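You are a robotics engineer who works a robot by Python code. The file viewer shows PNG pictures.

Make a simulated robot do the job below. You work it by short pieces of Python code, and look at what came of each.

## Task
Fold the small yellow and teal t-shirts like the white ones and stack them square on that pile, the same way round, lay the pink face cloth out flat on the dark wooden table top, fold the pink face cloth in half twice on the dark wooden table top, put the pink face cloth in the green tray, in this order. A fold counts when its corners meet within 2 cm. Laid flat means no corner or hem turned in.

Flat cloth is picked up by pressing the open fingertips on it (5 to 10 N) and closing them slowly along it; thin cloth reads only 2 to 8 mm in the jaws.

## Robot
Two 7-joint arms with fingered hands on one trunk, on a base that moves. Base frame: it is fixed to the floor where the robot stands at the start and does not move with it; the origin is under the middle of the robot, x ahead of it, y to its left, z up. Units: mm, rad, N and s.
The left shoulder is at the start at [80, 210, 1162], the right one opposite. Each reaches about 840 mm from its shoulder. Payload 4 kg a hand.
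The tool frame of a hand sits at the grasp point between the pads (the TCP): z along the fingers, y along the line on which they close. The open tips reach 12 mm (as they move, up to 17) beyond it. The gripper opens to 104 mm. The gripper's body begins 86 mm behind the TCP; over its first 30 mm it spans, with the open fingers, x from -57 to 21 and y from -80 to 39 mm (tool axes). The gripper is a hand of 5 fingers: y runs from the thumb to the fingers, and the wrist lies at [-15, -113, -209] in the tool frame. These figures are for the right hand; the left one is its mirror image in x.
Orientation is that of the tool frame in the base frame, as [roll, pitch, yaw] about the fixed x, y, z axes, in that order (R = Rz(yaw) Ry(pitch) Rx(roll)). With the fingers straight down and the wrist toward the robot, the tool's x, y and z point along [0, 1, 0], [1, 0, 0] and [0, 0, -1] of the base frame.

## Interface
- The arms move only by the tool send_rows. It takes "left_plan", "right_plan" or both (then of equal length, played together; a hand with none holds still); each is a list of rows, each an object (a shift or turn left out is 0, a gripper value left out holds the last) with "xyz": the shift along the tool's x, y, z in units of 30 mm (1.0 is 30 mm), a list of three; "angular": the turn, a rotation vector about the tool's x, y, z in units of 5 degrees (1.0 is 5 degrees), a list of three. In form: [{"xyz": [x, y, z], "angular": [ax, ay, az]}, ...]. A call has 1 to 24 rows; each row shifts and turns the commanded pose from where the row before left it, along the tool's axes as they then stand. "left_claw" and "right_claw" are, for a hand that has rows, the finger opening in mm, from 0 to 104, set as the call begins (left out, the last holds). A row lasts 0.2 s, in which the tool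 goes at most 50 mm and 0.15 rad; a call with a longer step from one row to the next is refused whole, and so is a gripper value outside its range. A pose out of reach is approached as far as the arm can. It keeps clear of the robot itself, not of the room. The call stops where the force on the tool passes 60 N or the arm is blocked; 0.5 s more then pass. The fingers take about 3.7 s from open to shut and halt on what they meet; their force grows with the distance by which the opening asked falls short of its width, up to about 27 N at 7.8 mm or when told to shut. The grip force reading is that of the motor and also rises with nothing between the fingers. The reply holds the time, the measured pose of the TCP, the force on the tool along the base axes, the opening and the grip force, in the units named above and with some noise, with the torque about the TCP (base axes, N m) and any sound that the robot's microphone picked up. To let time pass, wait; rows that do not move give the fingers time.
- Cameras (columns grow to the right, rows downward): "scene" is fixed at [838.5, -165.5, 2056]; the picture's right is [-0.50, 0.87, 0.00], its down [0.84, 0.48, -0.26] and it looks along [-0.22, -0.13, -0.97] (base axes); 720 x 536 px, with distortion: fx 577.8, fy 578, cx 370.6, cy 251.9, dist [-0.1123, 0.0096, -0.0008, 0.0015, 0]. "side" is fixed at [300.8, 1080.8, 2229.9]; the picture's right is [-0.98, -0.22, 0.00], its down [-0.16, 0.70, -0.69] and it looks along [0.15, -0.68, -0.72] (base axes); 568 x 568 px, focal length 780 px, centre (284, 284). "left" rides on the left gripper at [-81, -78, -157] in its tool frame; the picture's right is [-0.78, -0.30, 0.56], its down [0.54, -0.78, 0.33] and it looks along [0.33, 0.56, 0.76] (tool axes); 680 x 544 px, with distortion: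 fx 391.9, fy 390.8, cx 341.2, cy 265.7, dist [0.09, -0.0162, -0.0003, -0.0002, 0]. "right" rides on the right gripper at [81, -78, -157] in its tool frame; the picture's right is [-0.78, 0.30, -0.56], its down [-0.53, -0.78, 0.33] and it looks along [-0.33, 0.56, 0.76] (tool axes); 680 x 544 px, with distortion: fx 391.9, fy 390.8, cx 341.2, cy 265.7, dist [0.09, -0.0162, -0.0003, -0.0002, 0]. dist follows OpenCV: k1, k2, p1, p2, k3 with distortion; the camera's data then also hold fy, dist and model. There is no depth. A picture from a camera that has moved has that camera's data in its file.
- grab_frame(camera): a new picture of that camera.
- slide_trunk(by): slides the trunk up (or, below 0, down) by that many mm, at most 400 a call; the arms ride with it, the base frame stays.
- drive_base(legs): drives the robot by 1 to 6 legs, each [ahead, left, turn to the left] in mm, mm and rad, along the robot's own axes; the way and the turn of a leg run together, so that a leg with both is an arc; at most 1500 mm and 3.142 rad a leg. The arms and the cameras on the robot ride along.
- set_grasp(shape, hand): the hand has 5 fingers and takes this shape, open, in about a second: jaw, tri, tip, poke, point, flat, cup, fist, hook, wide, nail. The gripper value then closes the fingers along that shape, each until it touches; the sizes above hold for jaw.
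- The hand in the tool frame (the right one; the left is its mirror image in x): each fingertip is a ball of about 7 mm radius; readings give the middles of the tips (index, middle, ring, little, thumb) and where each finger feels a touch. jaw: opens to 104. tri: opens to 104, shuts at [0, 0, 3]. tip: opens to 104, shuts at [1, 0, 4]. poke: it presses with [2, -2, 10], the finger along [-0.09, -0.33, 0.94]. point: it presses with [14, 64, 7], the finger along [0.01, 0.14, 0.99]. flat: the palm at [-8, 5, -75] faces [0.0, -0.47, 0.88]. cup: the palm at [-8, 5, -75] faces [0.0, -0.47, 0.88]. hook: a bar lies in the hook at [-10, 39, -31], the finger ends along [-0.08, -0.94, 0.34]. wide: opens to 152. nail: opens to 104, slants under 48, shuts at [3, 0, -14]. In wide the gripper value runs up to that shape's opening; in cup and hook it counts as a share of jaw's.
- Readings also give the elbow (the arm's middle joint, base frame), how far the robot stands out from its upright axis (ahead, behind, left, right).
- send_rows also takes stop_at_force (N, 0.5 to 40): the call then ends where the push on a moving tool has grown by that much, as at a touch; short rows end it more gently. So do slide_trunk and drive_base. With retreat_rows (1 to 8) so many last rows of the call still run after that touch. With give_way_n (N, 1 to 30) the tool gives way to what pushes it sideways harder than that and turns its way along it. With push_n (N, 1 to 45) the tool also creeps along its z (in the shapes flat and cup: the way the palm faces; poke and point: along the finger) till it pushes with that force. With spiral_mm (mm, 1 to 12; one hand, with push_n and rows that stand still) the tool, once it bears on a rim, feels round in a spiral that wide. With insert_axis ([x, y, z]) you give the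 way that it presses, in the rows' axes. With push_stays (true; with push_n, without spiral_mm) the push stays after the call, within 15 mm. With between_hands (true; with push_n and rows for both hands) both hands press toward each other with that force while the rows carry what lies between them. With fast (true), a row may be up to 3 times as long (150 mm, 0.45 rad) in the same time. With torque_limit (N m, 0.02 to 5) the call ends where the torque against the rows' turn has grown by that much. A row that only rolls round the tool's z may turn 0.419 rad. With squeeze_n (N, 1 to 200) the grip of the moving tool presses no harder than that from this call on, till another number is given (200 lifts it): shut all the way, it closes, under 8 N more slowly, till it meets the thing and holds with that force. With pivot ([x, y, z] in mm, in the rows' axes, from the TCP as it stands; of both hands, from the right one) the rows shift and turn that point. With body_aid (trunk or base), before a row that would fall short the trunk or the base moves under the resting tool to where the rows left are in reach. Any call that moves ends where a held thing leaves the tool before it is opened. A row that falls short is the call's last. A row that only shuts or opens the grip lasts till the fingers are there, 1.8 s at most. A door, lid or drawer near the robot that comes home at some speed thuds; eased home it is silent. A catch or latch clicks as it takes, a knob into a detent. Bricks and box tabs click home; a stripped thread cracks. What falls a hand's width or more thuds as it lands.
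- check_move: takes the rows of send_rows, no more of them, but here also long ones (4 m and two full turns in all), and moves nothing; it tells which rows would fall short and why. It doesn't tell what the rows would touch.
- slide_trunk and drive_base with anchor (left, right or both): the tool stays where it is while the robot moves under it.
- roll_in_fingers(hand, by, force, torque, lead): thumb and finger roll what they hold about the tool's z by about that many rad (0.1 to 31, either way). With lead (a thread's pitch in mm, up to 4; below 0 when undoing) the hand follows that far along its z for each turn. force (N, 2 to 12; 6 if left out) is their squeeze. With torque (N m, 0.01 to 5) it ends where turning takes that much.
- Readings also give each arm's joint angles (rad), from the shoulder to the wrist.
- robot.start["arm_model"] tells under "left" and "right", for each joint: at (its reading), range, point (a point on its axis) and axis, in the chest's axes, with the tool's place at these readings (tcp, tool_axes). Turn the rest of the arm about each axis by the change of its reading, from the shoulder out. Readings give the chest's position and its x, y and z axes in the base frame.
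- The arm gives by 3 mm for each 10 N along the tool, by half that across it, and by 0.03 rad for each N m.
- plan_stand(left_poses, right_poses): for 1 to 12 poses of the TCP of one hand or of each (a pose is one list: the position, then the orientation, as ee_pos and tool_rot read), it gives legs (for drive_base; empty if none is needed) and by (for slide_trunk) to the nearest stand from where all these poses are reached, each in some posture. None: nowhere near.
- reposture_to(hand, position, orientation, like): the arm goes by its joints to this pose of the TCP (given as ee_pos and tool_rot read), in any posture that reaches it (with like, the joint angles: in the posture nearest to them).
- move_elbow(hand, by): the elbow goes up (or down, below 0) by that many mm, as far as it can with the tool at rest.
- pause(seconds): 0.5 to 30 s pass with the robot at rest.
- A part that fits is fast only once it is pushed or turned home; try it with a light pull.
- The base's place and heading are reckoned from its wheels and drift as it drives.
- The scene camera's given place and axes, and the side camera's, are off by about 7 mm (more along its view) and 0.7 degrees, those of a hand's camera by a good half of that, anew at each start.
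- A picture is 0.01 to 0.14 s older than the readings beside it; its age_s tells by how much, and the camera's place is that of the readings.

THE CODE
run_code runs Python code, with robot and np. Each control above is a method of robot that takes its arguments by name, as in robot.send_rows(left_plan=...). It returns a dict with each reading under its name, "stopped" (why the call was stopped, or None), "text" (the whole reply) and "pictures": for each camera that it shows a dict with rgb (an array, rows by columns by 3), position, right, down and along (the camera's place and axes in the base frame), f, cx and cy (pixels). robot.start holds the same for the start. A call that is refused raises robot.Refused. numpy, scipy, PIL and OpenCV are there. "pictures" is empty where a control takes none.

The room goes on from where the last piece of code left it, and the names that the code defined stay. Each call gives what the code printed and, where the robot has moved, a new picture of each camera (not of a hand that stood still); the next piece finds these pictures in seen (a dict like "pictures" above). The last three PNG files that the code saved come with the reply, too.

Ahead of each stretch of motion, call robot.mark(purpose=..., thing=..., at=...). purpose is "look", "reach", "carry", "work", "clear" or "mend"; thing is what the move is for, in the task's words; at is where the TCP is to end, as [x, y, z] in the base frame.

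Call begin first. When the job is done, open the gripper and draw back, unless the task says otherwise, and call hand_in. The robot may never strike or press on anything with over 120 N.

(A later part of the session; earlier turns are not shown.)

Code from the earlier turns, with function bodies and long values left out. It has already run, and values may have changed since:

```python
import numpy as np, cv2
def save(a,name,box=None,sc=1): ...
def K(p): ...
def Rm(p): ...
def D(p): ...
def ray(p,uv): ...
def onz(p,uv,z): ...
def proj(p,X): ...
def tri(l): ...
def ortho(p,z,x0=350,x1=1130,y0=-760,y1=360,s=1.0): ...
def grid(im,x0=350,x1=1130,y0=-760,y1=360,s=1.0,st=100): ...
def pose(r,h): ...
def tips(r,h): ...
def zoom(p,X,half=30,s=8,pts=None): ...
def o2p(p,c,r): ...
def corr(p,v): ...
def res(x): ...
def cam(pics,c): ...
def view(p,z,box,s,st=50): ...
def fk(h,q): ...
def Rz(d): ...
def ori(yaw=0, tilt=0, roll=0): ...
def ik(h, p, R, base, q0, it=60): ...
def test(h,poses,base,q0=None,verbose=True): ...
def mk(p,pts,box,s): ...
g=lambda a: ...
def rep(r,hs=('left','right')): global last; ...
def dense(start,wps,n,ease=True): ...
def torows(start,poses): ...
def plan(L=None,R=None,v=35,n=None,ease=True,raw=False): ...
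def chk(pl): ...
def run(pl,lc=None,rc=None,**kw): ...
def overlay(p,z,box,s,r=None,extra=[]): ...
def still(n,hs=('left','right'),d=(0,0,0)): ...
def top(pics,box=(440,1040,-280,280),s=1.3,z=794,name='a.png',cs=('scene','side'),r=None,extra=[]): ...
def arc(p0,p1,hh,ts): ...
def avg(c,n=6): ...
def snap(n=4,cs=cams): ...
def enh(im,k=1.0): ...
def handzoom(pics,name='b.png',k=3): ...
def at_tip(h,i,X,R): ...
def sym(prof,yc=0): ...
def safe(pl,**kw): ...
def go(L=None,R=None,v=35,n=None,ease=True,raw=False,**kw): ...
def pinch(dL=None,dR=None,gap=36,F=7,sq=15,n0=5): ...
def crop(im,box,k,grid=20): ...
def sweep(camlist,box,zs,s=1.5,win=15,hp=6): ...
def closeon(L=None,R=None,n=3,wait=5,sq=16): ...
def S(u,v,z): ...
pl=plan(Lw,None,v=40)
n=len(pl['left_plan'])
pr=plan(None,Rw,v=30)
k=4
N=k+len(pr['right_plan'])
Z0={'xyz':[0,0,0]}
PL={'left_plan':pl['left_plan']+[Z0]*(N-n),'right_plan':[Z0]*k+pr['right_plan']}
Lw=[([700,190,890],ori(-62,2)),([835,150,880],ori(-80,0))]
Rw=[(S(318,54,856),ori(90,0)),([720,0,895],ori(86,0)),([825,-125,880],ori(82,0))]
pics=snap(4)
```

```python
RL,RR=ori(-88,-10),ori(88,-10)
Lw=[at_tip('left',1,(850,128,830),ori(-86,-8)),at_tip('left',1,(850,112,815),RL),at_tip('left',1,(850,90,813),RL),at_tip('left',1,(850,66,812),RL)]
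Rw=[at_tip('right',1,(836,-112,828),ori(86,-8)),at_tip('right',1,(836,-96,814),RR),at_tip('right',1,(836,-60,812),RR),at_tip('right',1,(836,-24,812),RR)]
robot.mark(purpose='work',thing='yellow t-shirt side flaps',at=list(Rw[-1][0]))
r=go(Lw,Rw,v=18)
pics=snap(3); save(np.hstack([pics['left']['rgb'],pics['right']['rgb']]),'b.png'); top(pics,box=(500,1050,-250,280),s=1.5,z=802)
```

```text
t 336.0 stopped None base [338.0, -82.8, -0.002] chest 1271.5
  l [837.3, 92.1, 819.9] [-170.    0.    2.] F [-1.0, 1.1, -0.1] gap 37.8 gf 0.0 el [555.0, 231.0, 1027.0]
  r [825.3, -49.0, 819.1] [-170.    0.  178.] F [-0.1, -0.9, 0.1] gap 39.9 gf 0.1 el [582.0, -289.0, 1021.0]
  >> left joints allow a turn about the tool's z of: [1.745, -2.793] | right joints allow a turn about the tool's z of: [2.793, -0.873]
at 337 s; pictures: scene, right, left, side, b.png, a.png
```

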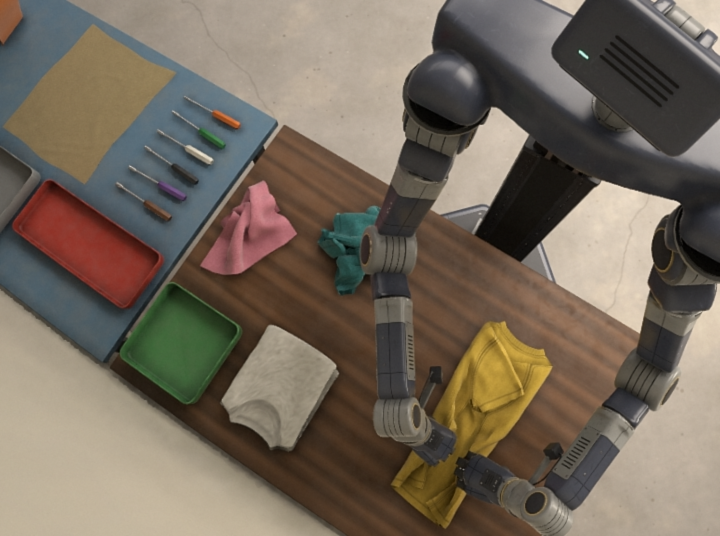

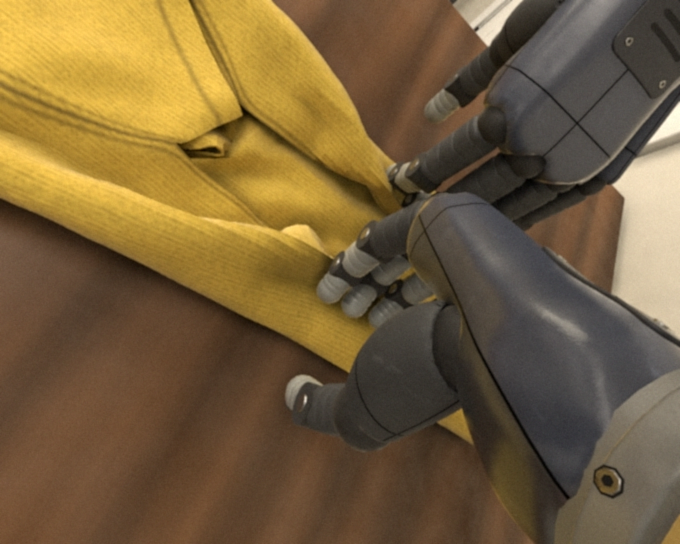

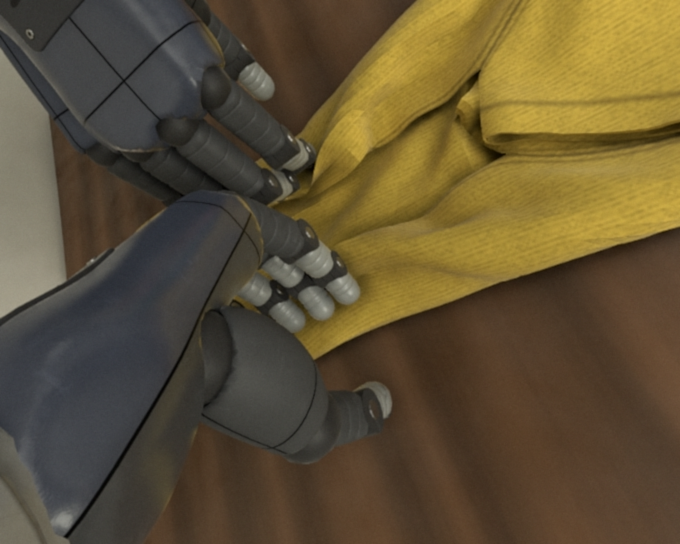

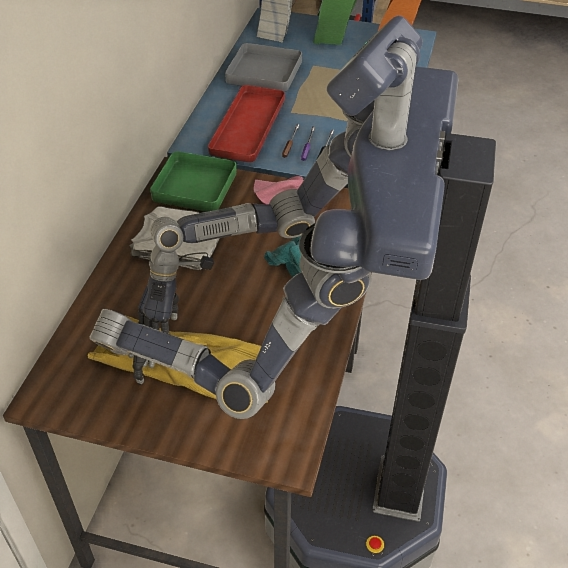

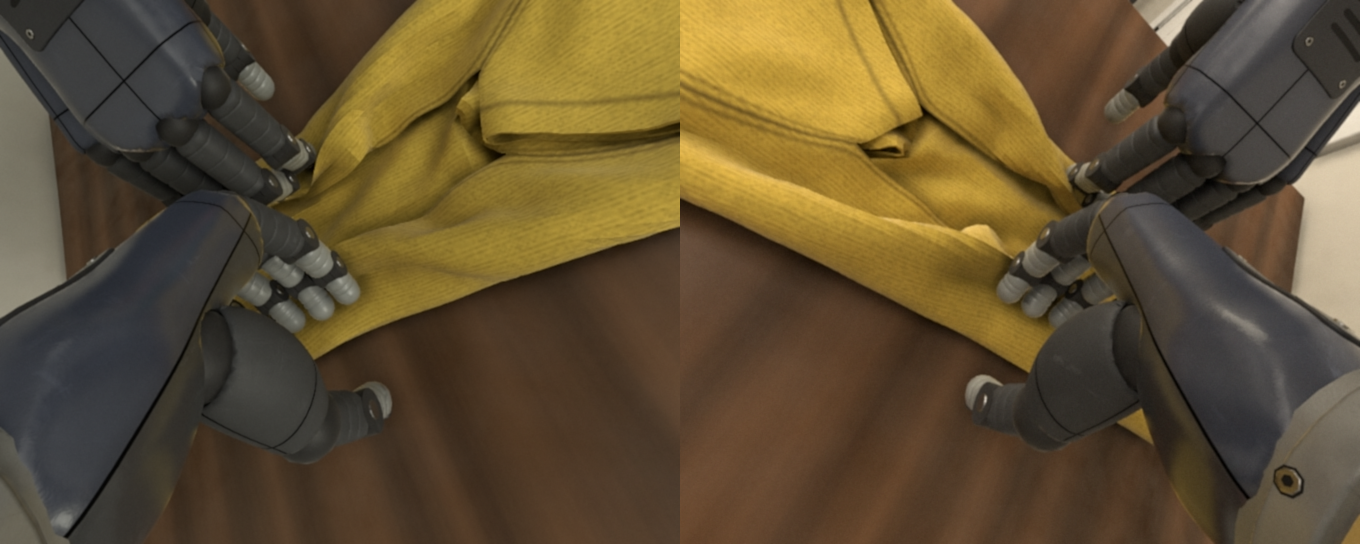

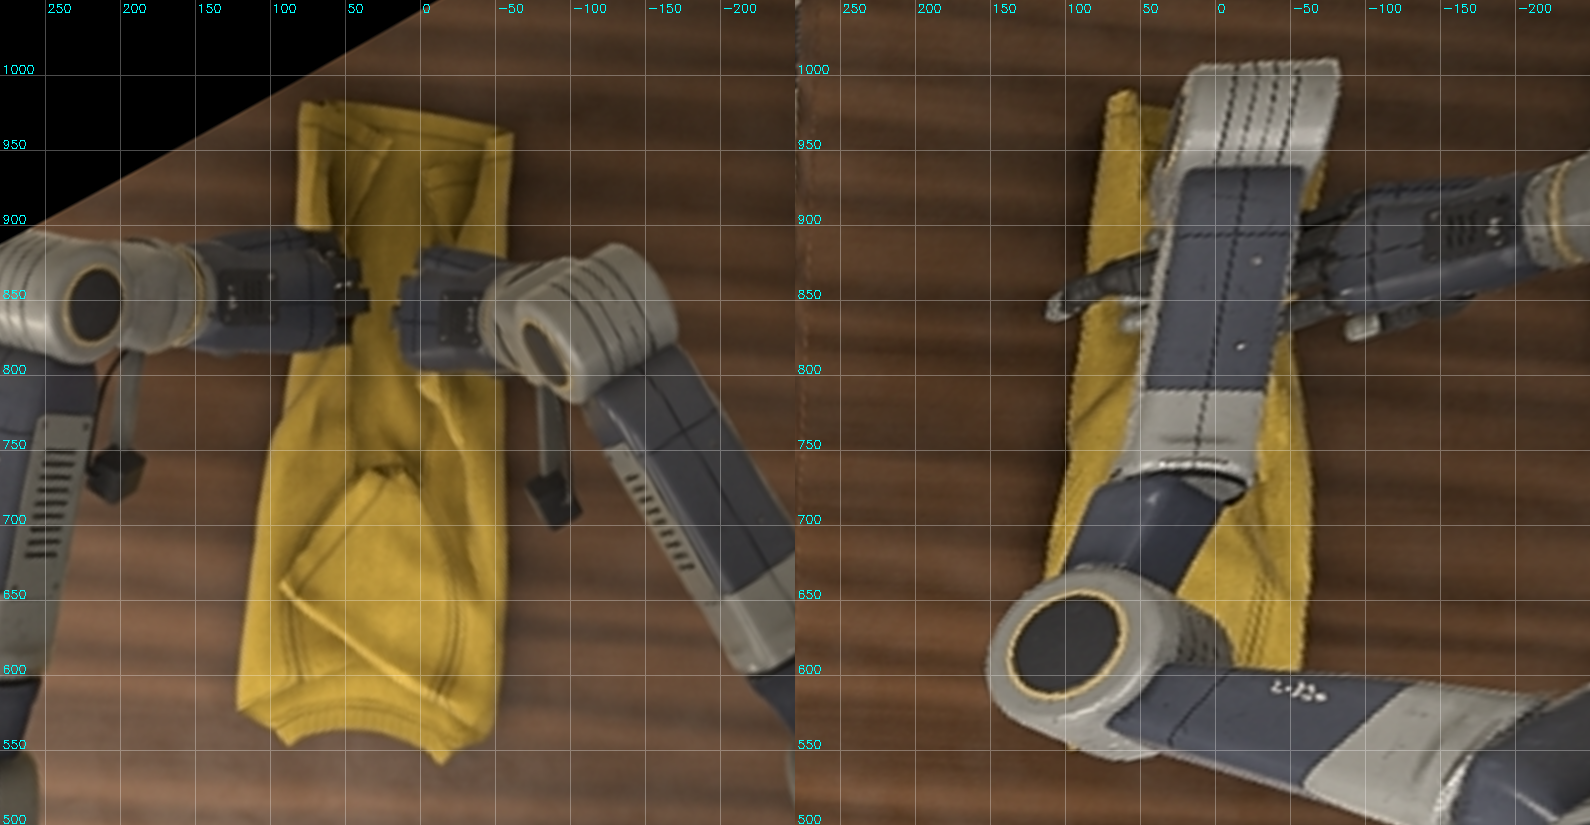

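```python
Lw=[at_tip('left',1,(850,84,813),RL),at_tip('left',1,(848,92,835),RL),([800,150,890],ori(-75,-3))]
Rw=[at_tip('right',1,(836,-50,813),RR),at_tip('right',1,(834,-58,835),RR),([790,-110,890],ori(75,-3))]
robot.mark(purpose='clear',thing='yellow t-shirt side flaps',at=[790,-110,890])
r=go(Lw,Rw,v=20)
pics=snap(3); save(np.hstack([pics['left']['rgb'],pics['right']['rgb']]),'b.png'); top(pics,box=(500,1050,-250,280),s=1.5,z=802)
```

```text
t 338.7 stopped None base [338.0, -82.8, -0.002] chest 1271.5
  l [800.4, 149.7, 890.4] [-177.   -0.   15.] F [0.2, -2.3, -1.0] gap 37.8 gf 0.1 el [501.0, 242.0, 1008.0]
  r [790.7, -110.8, 889.8] [-177.    0.  165.] F [-1.1, 0.6, -0.6] gap 39.9 gf 0.1 el [518.0, -317.0, 989.0]
  >> left joints allow a turn about the tool's z of: [2.269, -2.793] | right joints allow a turn about the tool's z of: [4.014, -2.618]
at 339 s; pictures: scene, right, left, side, b.png, a.png
```

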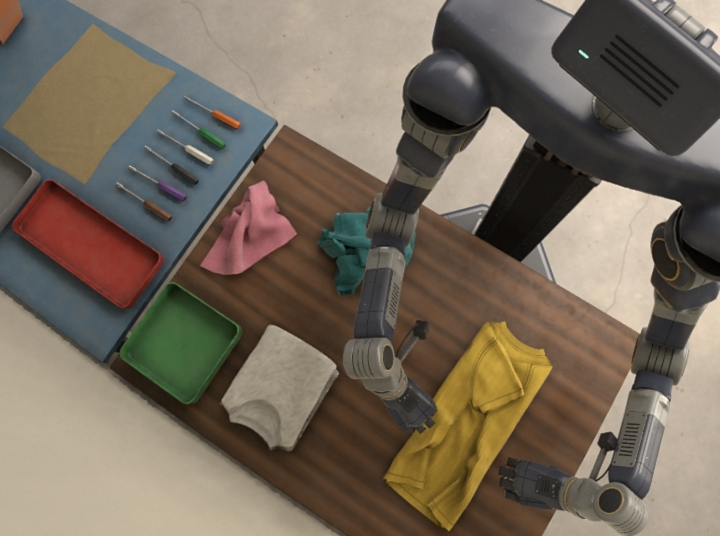

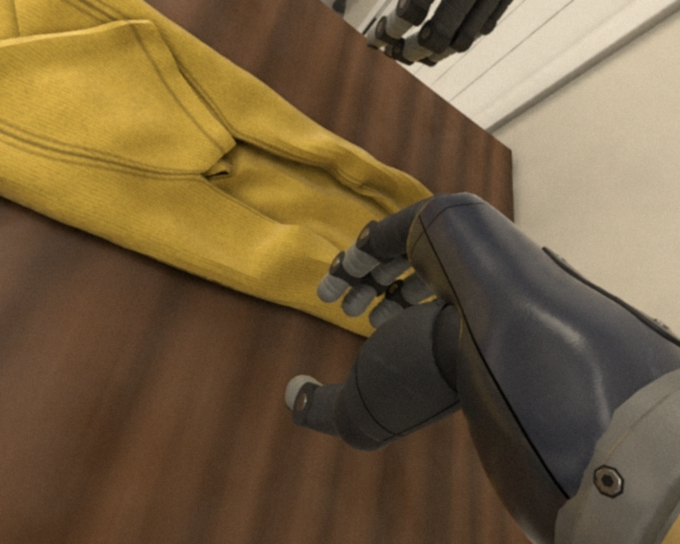

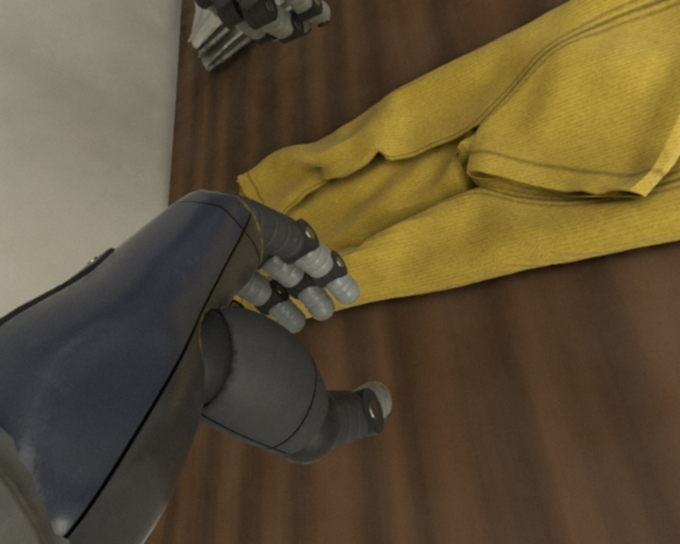

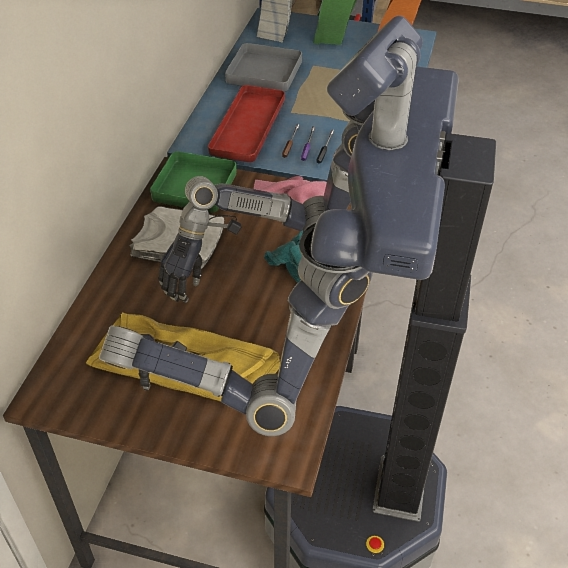

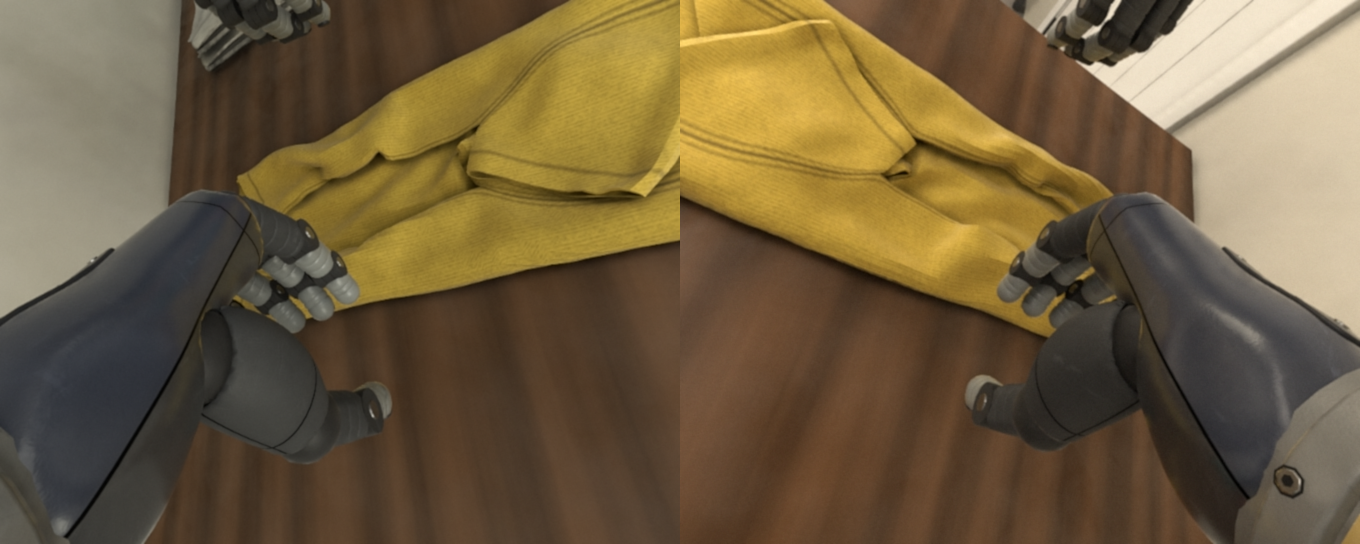

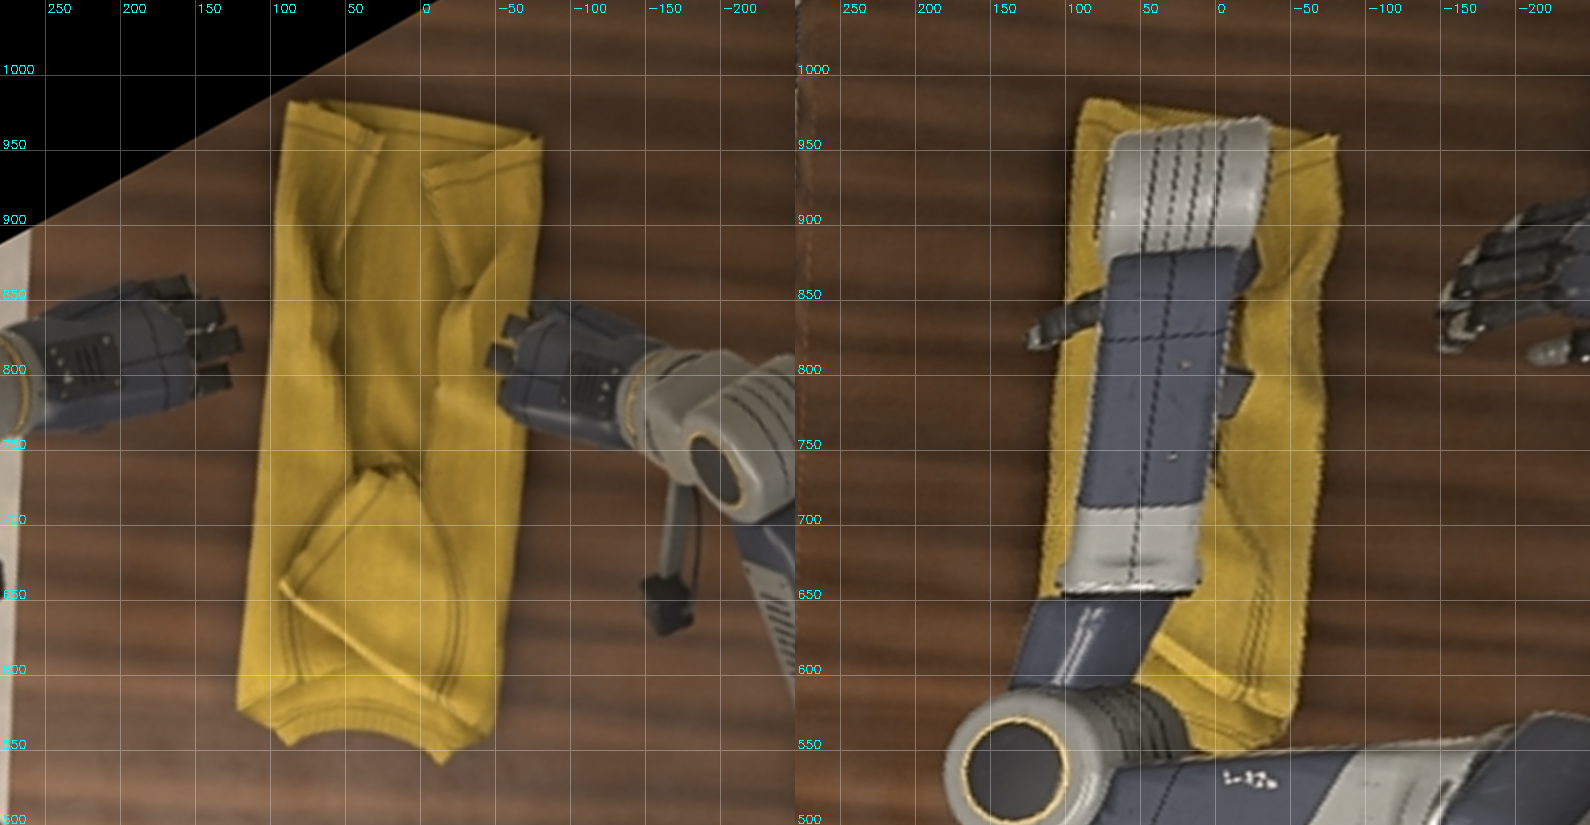

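```python
robot.mark(purpose='reach',thing='yellow t-shirt hem corners',at=[972,66,811])
Lw=[([900,105,880],ori(-52,0)),([968,68,842],ori(-36,0)),([972,66,812],ori(-35,0))]
Rw=[([885,-85,880],ori(48,0)),([953,-62,842],ori(27,0)),([957,-60,812],ori(26,0))]
r=go(Lw,Rw,v=32)
pics=snap(3); handzoom(pics); top(pics,box=(850,1050,-130,130),s=2.8,z=800,cs=('left','right'),r=r)
```

```text
t 341.4 stopped None base [338.0, -82.8, -0.002] chest 1270.8
  l [971.4, 65.1, 811.7] [180.   0.  55.] F [0.0, 0.8, 0.2] gap 37.8 gf 0.1 el [589.0, 197.0, 1036.0]
  r [957.1, -59.6, 811.5] [180.  -0. 116.] F [0.0, 1.7, -0.6] gap 39.9 gf 0.1 el [593.0, -265.0, 1029.0]
  >> left joints allow a turn about the tool's z of: [0.698, -1.92] | right joints allow a turn about the tool's z of: [1.222, -0.873]
at 341 s; pictures: scene, right, left, side, b.png, a.png
```

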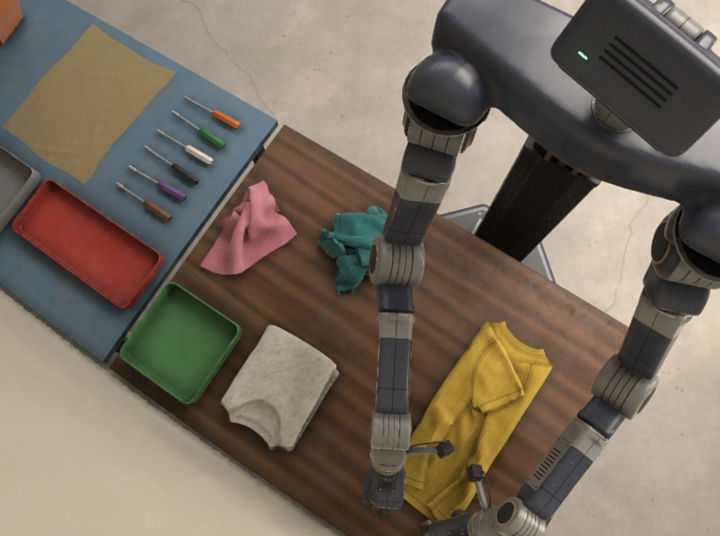

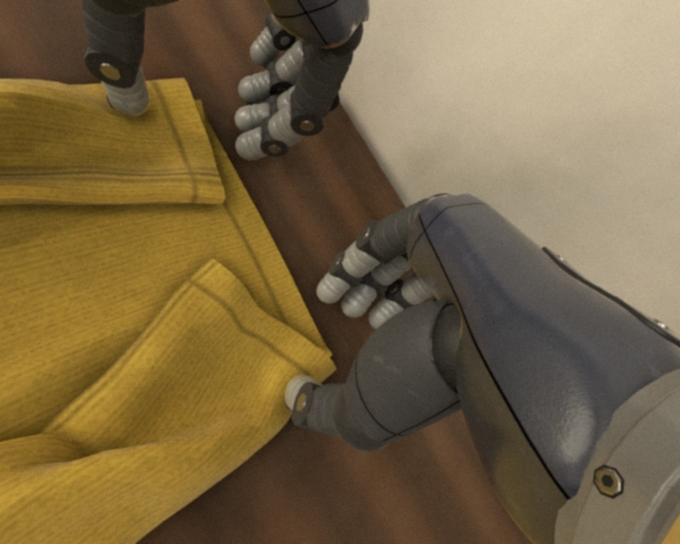

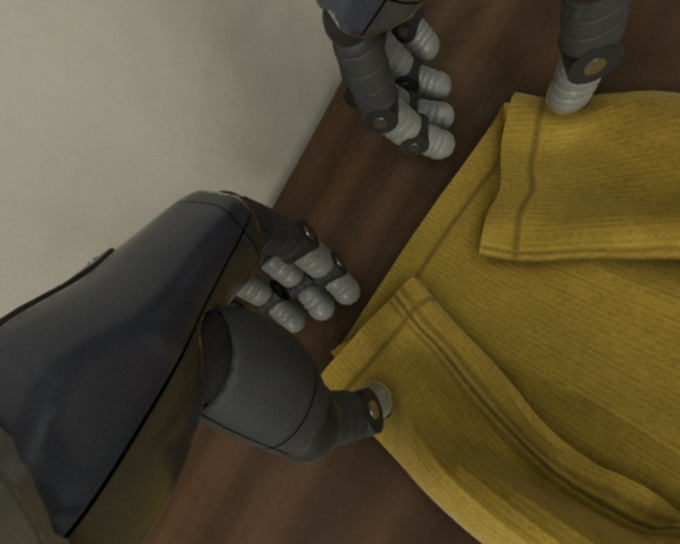

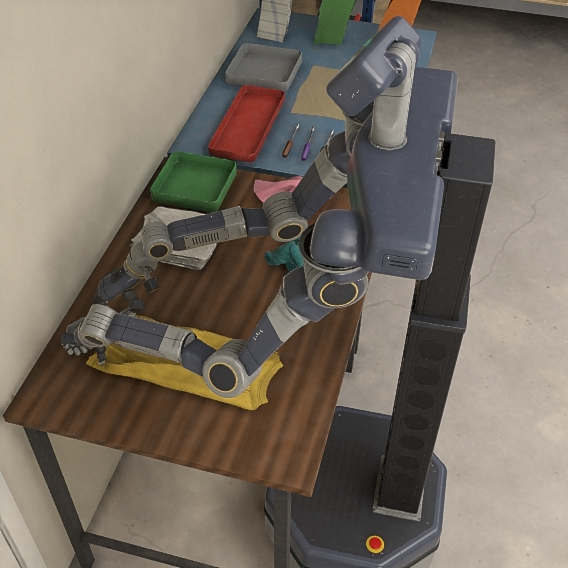

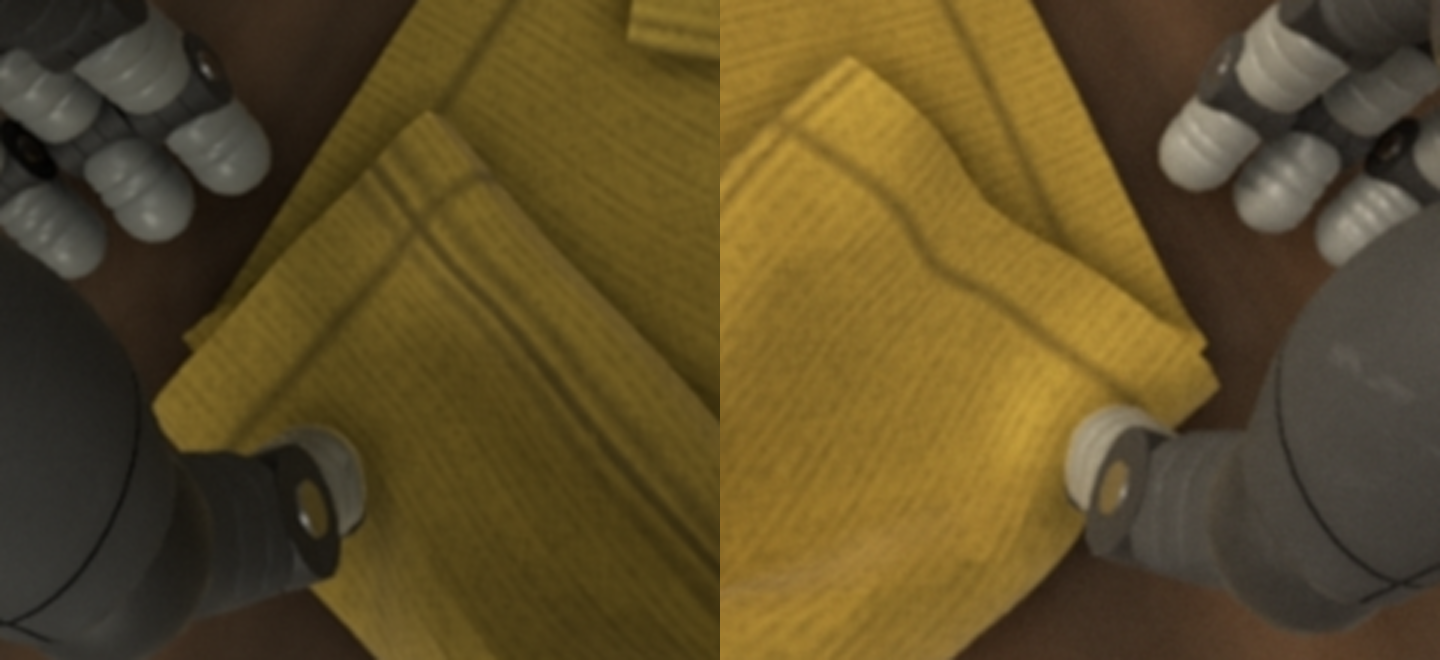

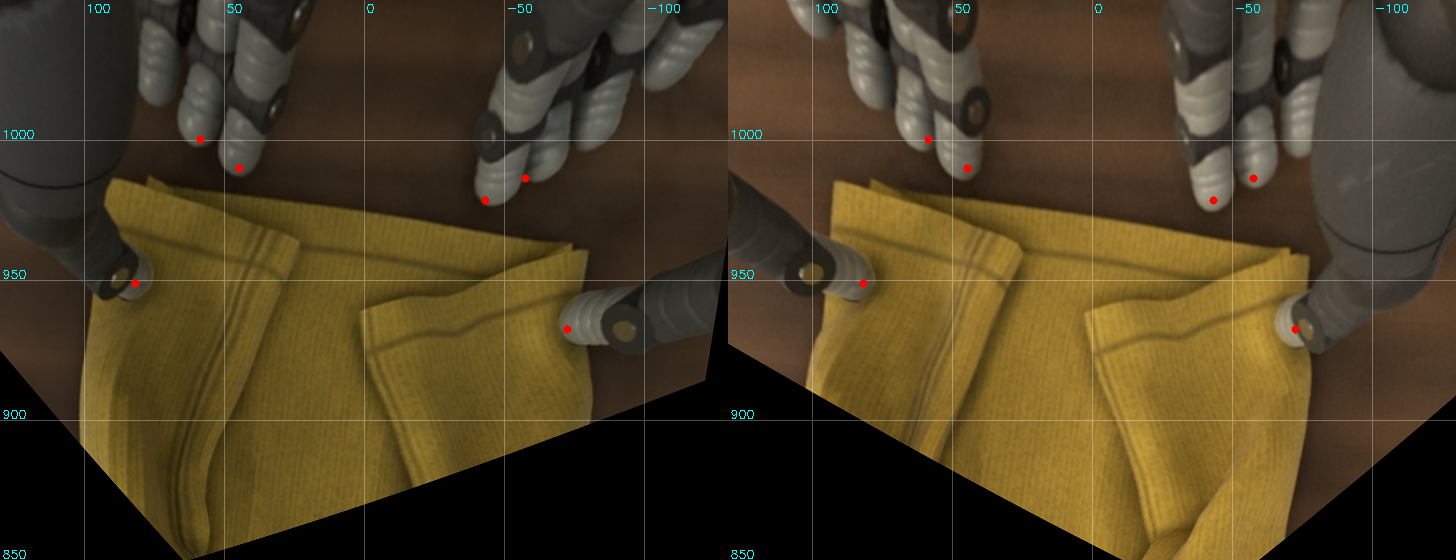

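```python
r=pinch(-10,-10,gap=38,F=6,sq=18,n0=4)
p,_=pose(r,'left'); q,_=pose(r,'right')
ok=all(max(t[1] for t in r[h+'_fingertips'][:2])-r[h+'_fingertips'][4][1]>8 for h in('left','right'))
if ok:
    robot.mark(purpose='work',thing='yellow t-shirt half fold',at=[588,104,825])
    r=go([(p+[-3,0,22],None),(p+[-14,1,55],None)],[(q+[-3,0,22],None),(q+[-14,1,55],None)],v=22)
pics=snap(3); save(np.hstack([pics['left']['rgb'],pics['right']['rgb']]),'b.png')
```

```text
t 342.5 stopped None base [338.0, -82.8, -0.002] chest 1271.0
  l [971.9, 65.2, 804.3] [180.   0.  55.] F [-0.5, 0.4, 3.4] gap 38.1 gf 0.0 el [590.0, 195.0, 1037.0]
  r [956.8, -59.9, 803.6] [180.  -0. 116.] F [0.6, 1.2, 1.6] gap 40.2 gf 0.2 el [593.0, -264.0, 1029.0]
  >> left_mean force: [-0.34, 0.54, 1.35] | right_mean force: [1.05, 1.0, 0.79] | left joints allow a turn about the tool's z of: [0.524, -1.92] | right joints allow a turn about the tool's z of: [1.222, -0.873]
t 345.0 stopped None base [338.0, -82.7, -0.002] chest 1270.9
  l [964.4, 71.2, 803.5] [180.   0.  55.] F [-1.5, -2.2, 5.6] gap 0.0 gf 18.0 el [582.0, 198.0, 1032.0]
  r [947.7, -63.8, 802.9] [180.  -0. 116.] F [-0.6, 2.0, 3.6] gap 0.0 gf 18.5 el [584.0, -269.0, 1022.0]
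  >> left_mean force: [0.95, -1.47, 4.97] | right_mean force: [0.04, 1.16, 4.48] | left joints allow a turn about the tool's z of: [0.698, -1.92] | right joints allow a turn about the tool's z of: [1.222, -0.873]
left tips y [4.2, 4.5, 0.0, 2.5, -11.3]
right tips y [2.0, 1.8, -0.2, 1.6, -10.4]
t 346.5 stopped None base [338.0, -82.8, -0.002] chest 1270.8
  l [949.1, 72.3, 854.4] [180.   0.  55.] F [0.6, 0.6, -1.6] gap 0.0 gf 18.4 el [570.0, 206.0, 1026.0]
  r [933.8, -63.6, 854.3] [180.  -0. 116.] F [1.3, 1.5, -0.9] gap 0.0 gf 18.3 el [576.0, -274.0, 1017.0]
  >> left joints allow a turn about the tool's z of: [1.047, -2.269] | right joints allow a turn about the tool's z of: [1.571, -1.222]
at 348 s; pictures: scene, right, left, side, b.png
```

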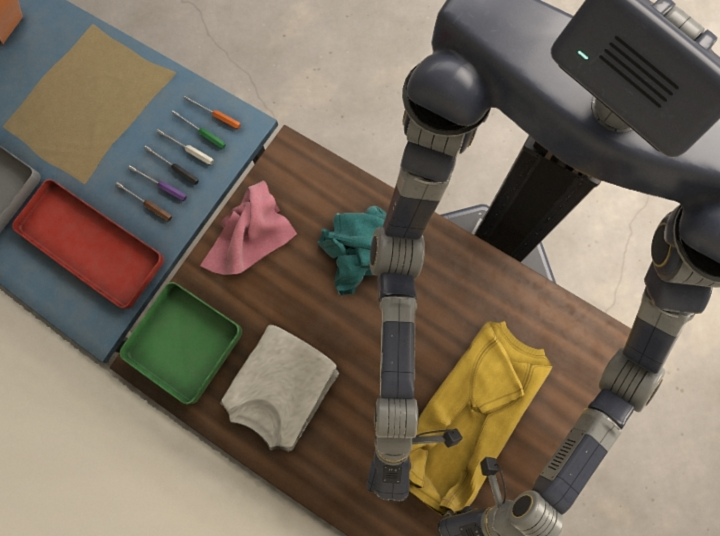

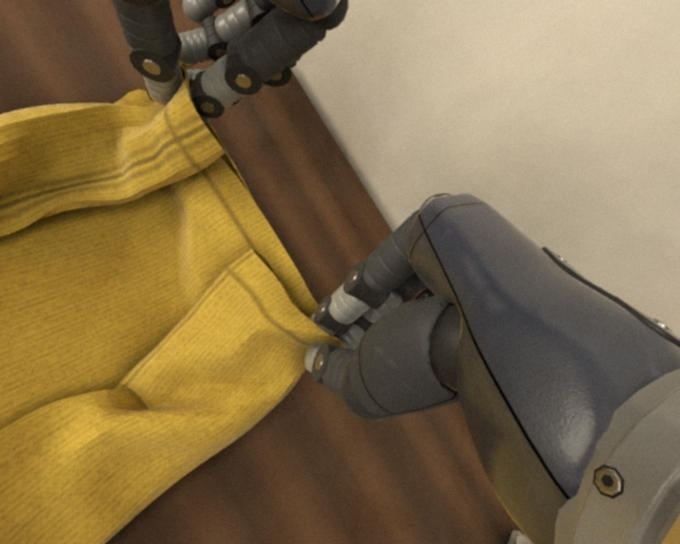

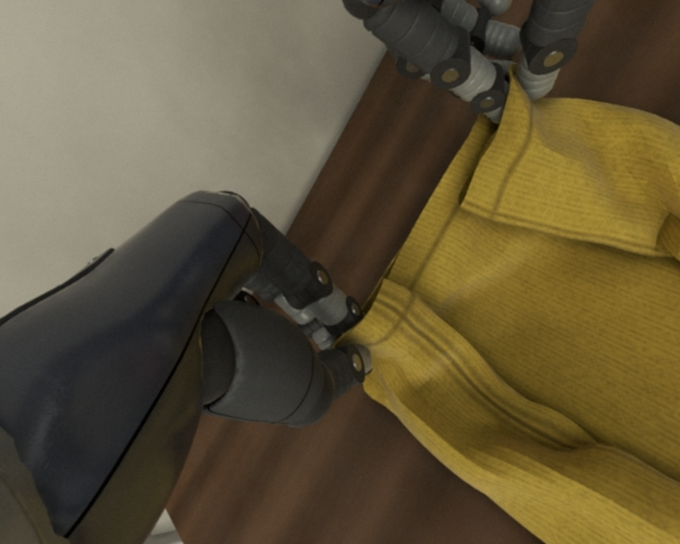

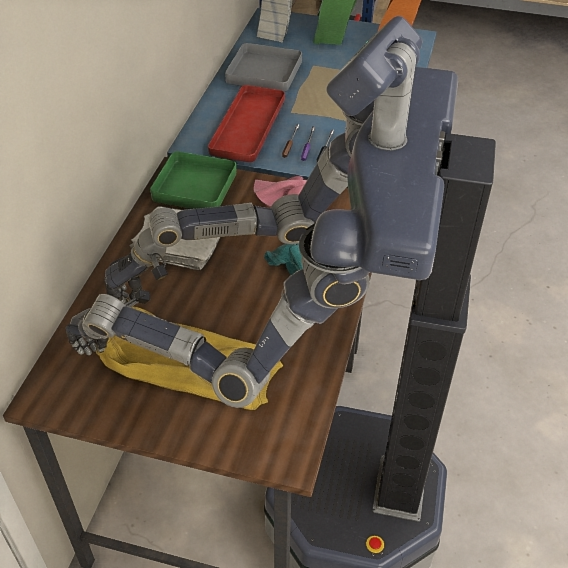

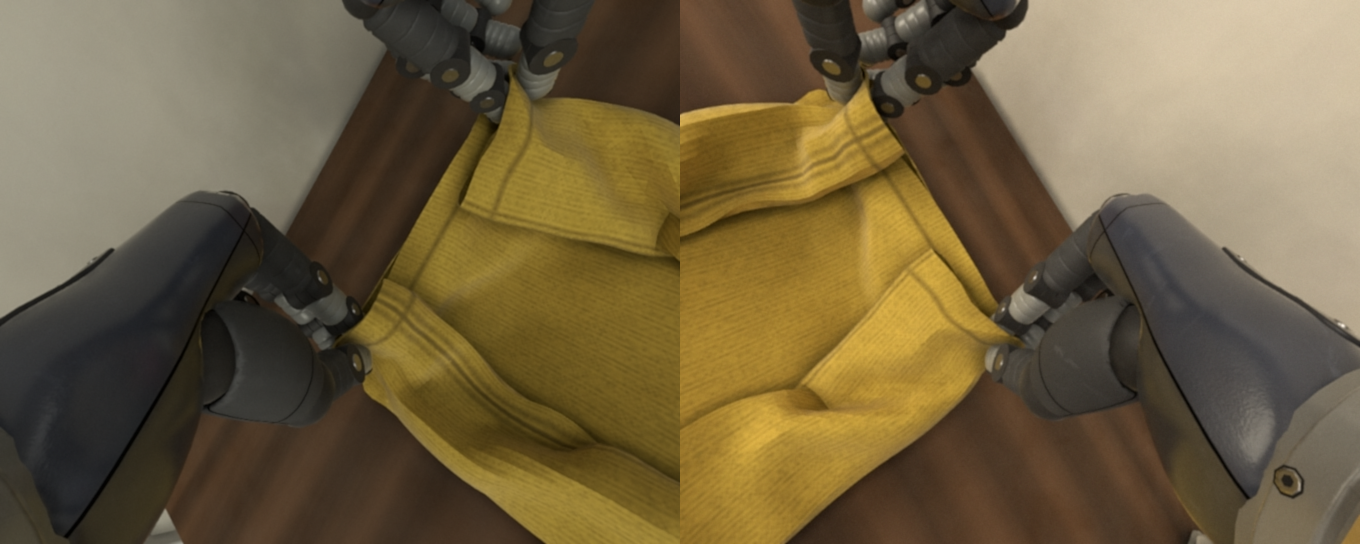

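```python
Lw=[([905,76,922],ori(-37,0)),([828,83,962],ori(-39,0))]
Rw=[([890,-59,922],ori(28,0)),([813,-53,962],ori(30,0))]
r=go(Lw,Rw,v=32)
r=robot.drive_base(legs=[[-75,6,0]]); rep(r)
Lw=[([690,95,942],ori(-42,0)),([635,100,897],ori(-44,0)),([603,103,848],ori(-45,0))]
Rw=[([675,-41,942],ori(33,0)),([620,-36,897],ori(35,0)),([588,-34,848],ori(35,0))]
r=go(Lw,Rw,v=28)
pics=snap(3); save(np.hstack([pics['left']['rgb'],pics['right']['rgb']]),'b.png'); top(pics,box=(480,880,-170,230),s=2,z=805)
```

```text
t 349.4 stopped None base [338.0, -82.8, -0.002] chest 1271.5
  l [828.0, 82.5, 962.7] [180.  -0.  51.] F [0.7, 0.2, -1.1] gap 0.0 gf 17.8 el [505.0, 213.0, 998.0]
  r [812.9, -52.2, 963.2] [-180.    0.  120.] F [0.7, 0.7, 0.7] gap 0.0 gf 17.6 el [536.0, -279.0, 996.0]
  >> left joints allow a turn about the tool's z of: [2.967, -1.745] | right joints allow a turn about the tool's z of: [3.142, -3.142]
t 351.1 stopped None base [260.2, -76.5, 0.009] chest 1271.5
  l [752.1, 88.9, 962.3] [180.   0.  51.] F [0.3, 0.5, -0.5] gap 0.0 gf 18.0 el [431.0, 219.0, 999.0]
  r [737.4, -45.7, 963.1] [-180.    0.  120.] F [1.1, 0.0, 0.4] gap 0.0 gf 18.0 el [461.0, -272.0, 996.0]
t 354.1 stopped None base [260.5, -76.5, 0.009] chest 1271.5
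  l [603.7, 102.9, 848.2] [180.   0.  45.] F [-0.7, -1.4, -0.3] gap 0.0 gf 17.9 el [273.0, 59.0, 988.0]
  r [588.4, -34.5, 847.8] [-180.    0.  125.] F [0.7, 1.5, -0.8] gap 0.0 gf 18.0 el [293.0, -310.0, 976.0]
  >> left joints allow a turn about the tool's z of: [3.665, -0.349] | right joints allow a turn about the tool's z of: [1.396, -3.84]
at 355 s; pictures: scene, right, left, side, b.png, a.png
```

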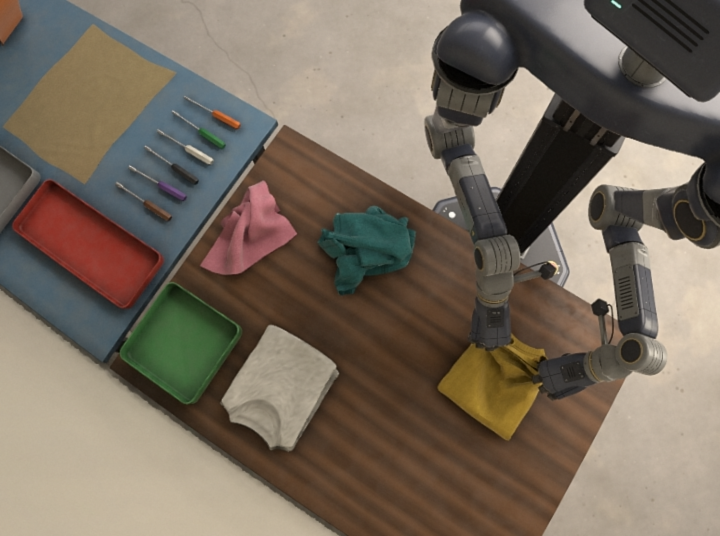

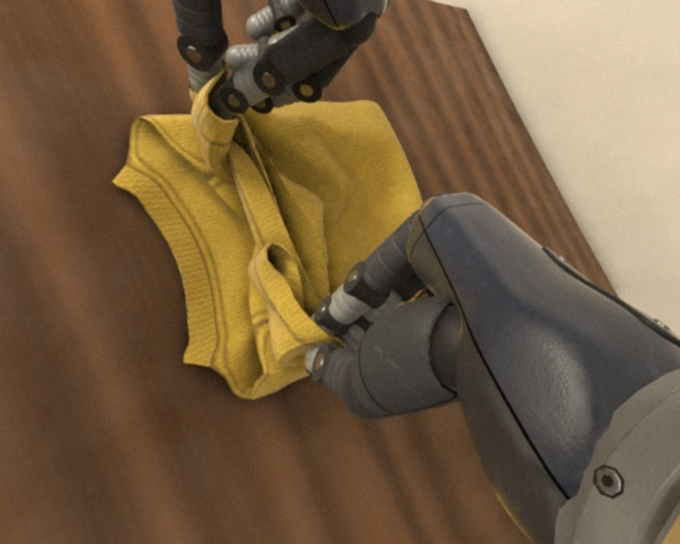

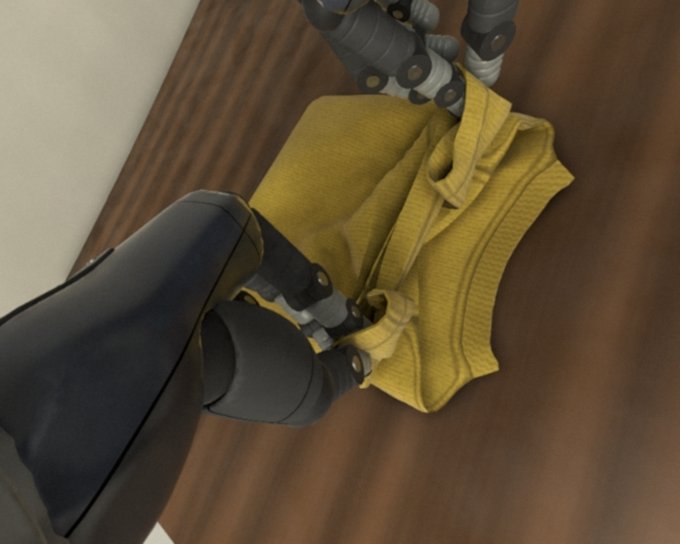

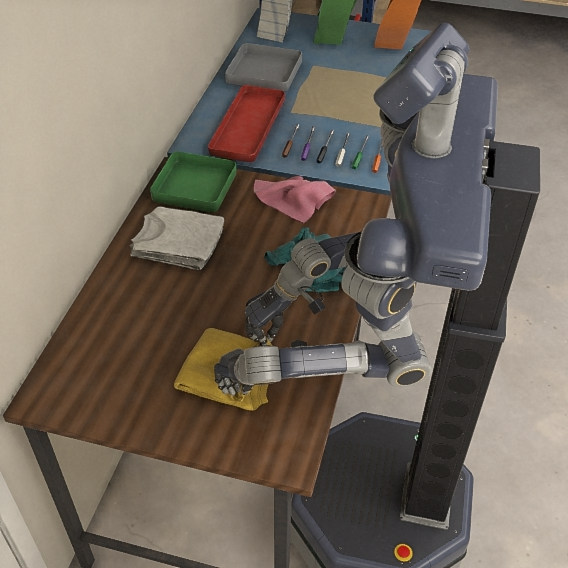

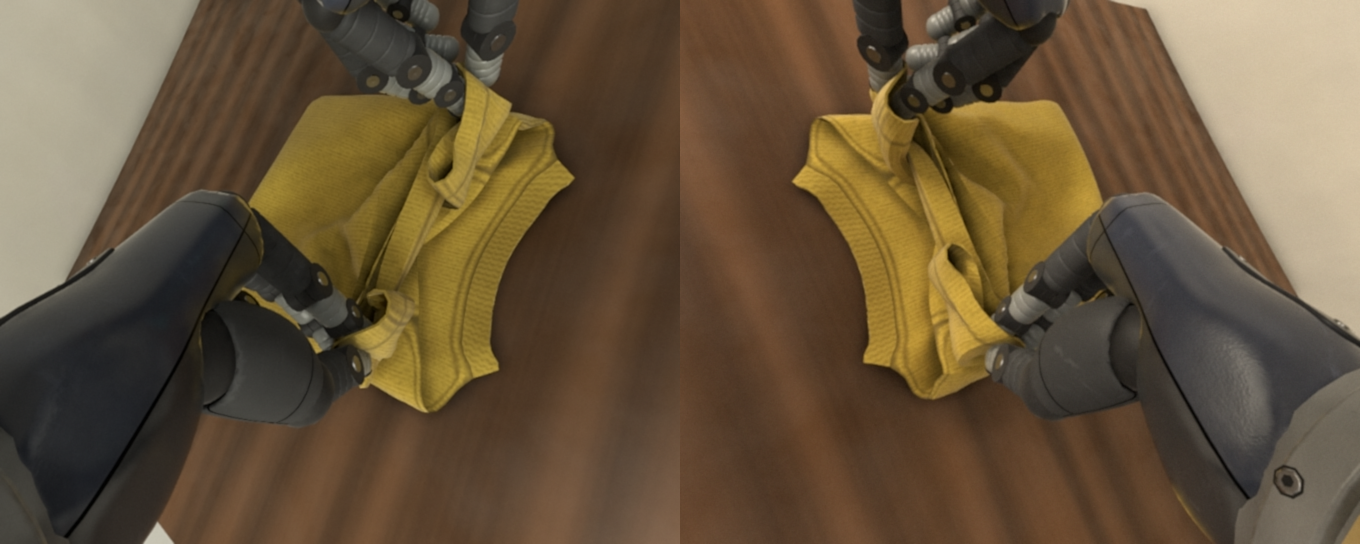

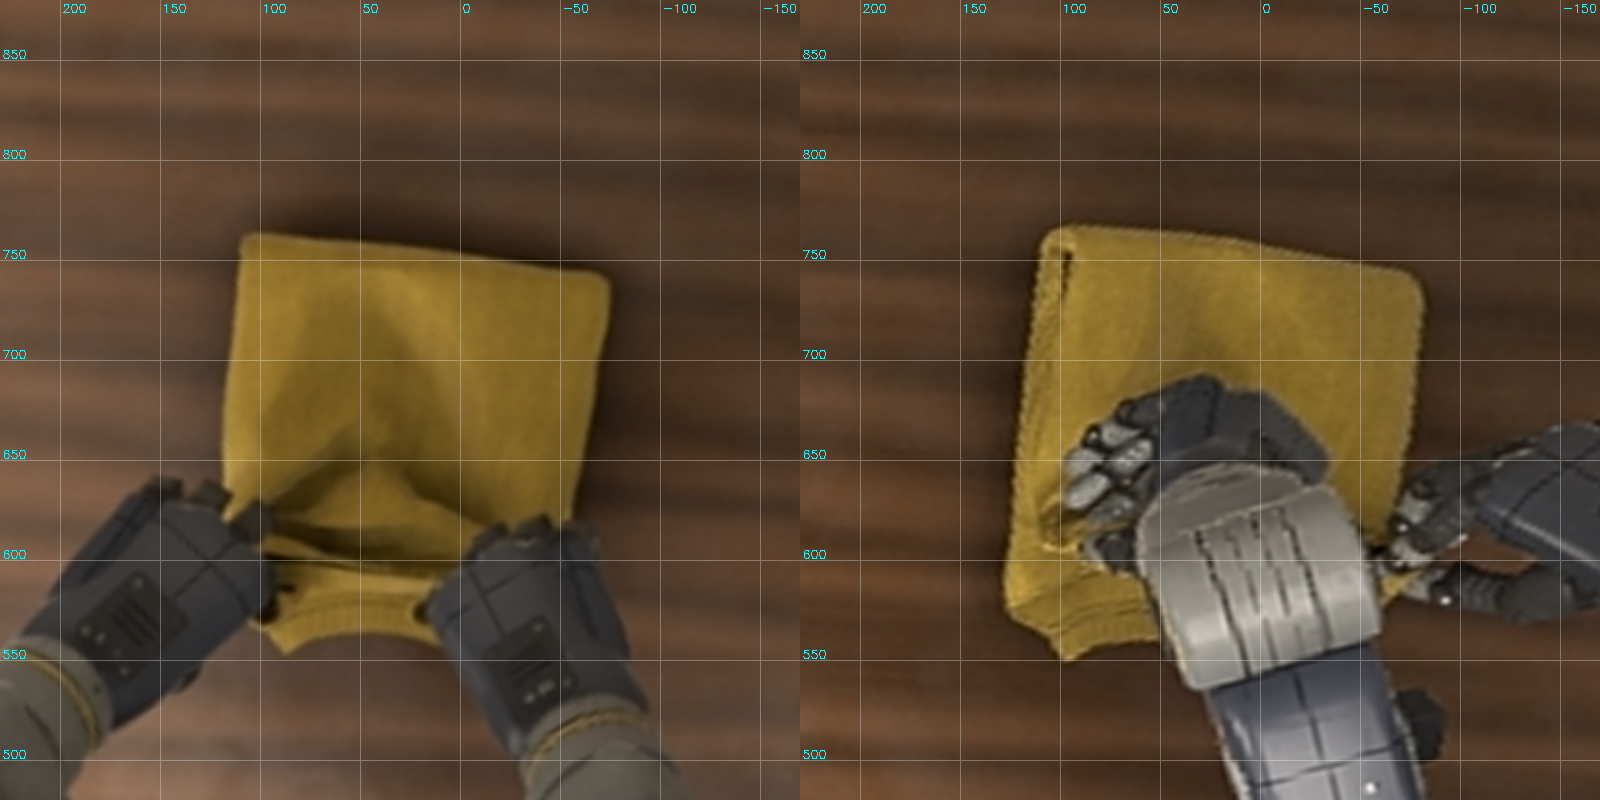

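```python
r=go([([600,104,822],None)],[([586,-34,822],None)],v=14)
robot.mark(purpose='reach',thing='folded yellow t-shirt',at=[586,114,822])
r=go([([586,115,823],None)],[([571,-41,823],None)],n=8,ease=False,lc=40,rc=40)
pics=snap(3); handzoom(pics); save(np.hstack([pics['left']['rgb'],pics['right']['rgb']]),'c.png'); top(pics,box=(500,700,-100,180),s=2.8,z=805,cs=('left','right'),r=r)
```

```text
t 355.4 stopped None base [260.5, -76.5, 0.009] chest 1271.3
  l [599.8, 103.3, 821.9] [180.   0.  45.] F [-0.2, -0.2, 1.7] gap 0.0 gf 17.9 el [270.0, 47.0, 992.0]
  r [585.9, -33.8, 822.2] [-180.    0.  125.] F [1.4, -0.8, 1.0] gap 0.0 gf 18.3 el [284.0, -312.0, 977.0]
  >> left joints allow a turn about the tool's z of: [3.84, -0.175] | right joints allow a turn about the tool's z of: [1.571, -3.84]
t 357.7 stopped None base [260.5, -76.5, 0.009] chest 1271.3
  l [585.8, 115.6, 823.0] [180.   0.  45.] F [1.2, -1.0, -0.4] gap 39.3 gf 0.0 el [268.0, 40.0, 994.0]
  r [571.9, -41.0, 822.8] [-180.    0.  125.] F [2.1, -0.6, 1.1] gap 40.5 gf 0.0 el [267.0, -317.0, 982.0]
  >> left joints allow a turn about the tool's z of: [4.014, -0.175] | right joints allow a turn about the tool's z of: [1.396, -4.014]
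at 358 s; pictures: scene, right, left, side, b.png, c.png, a.png
```

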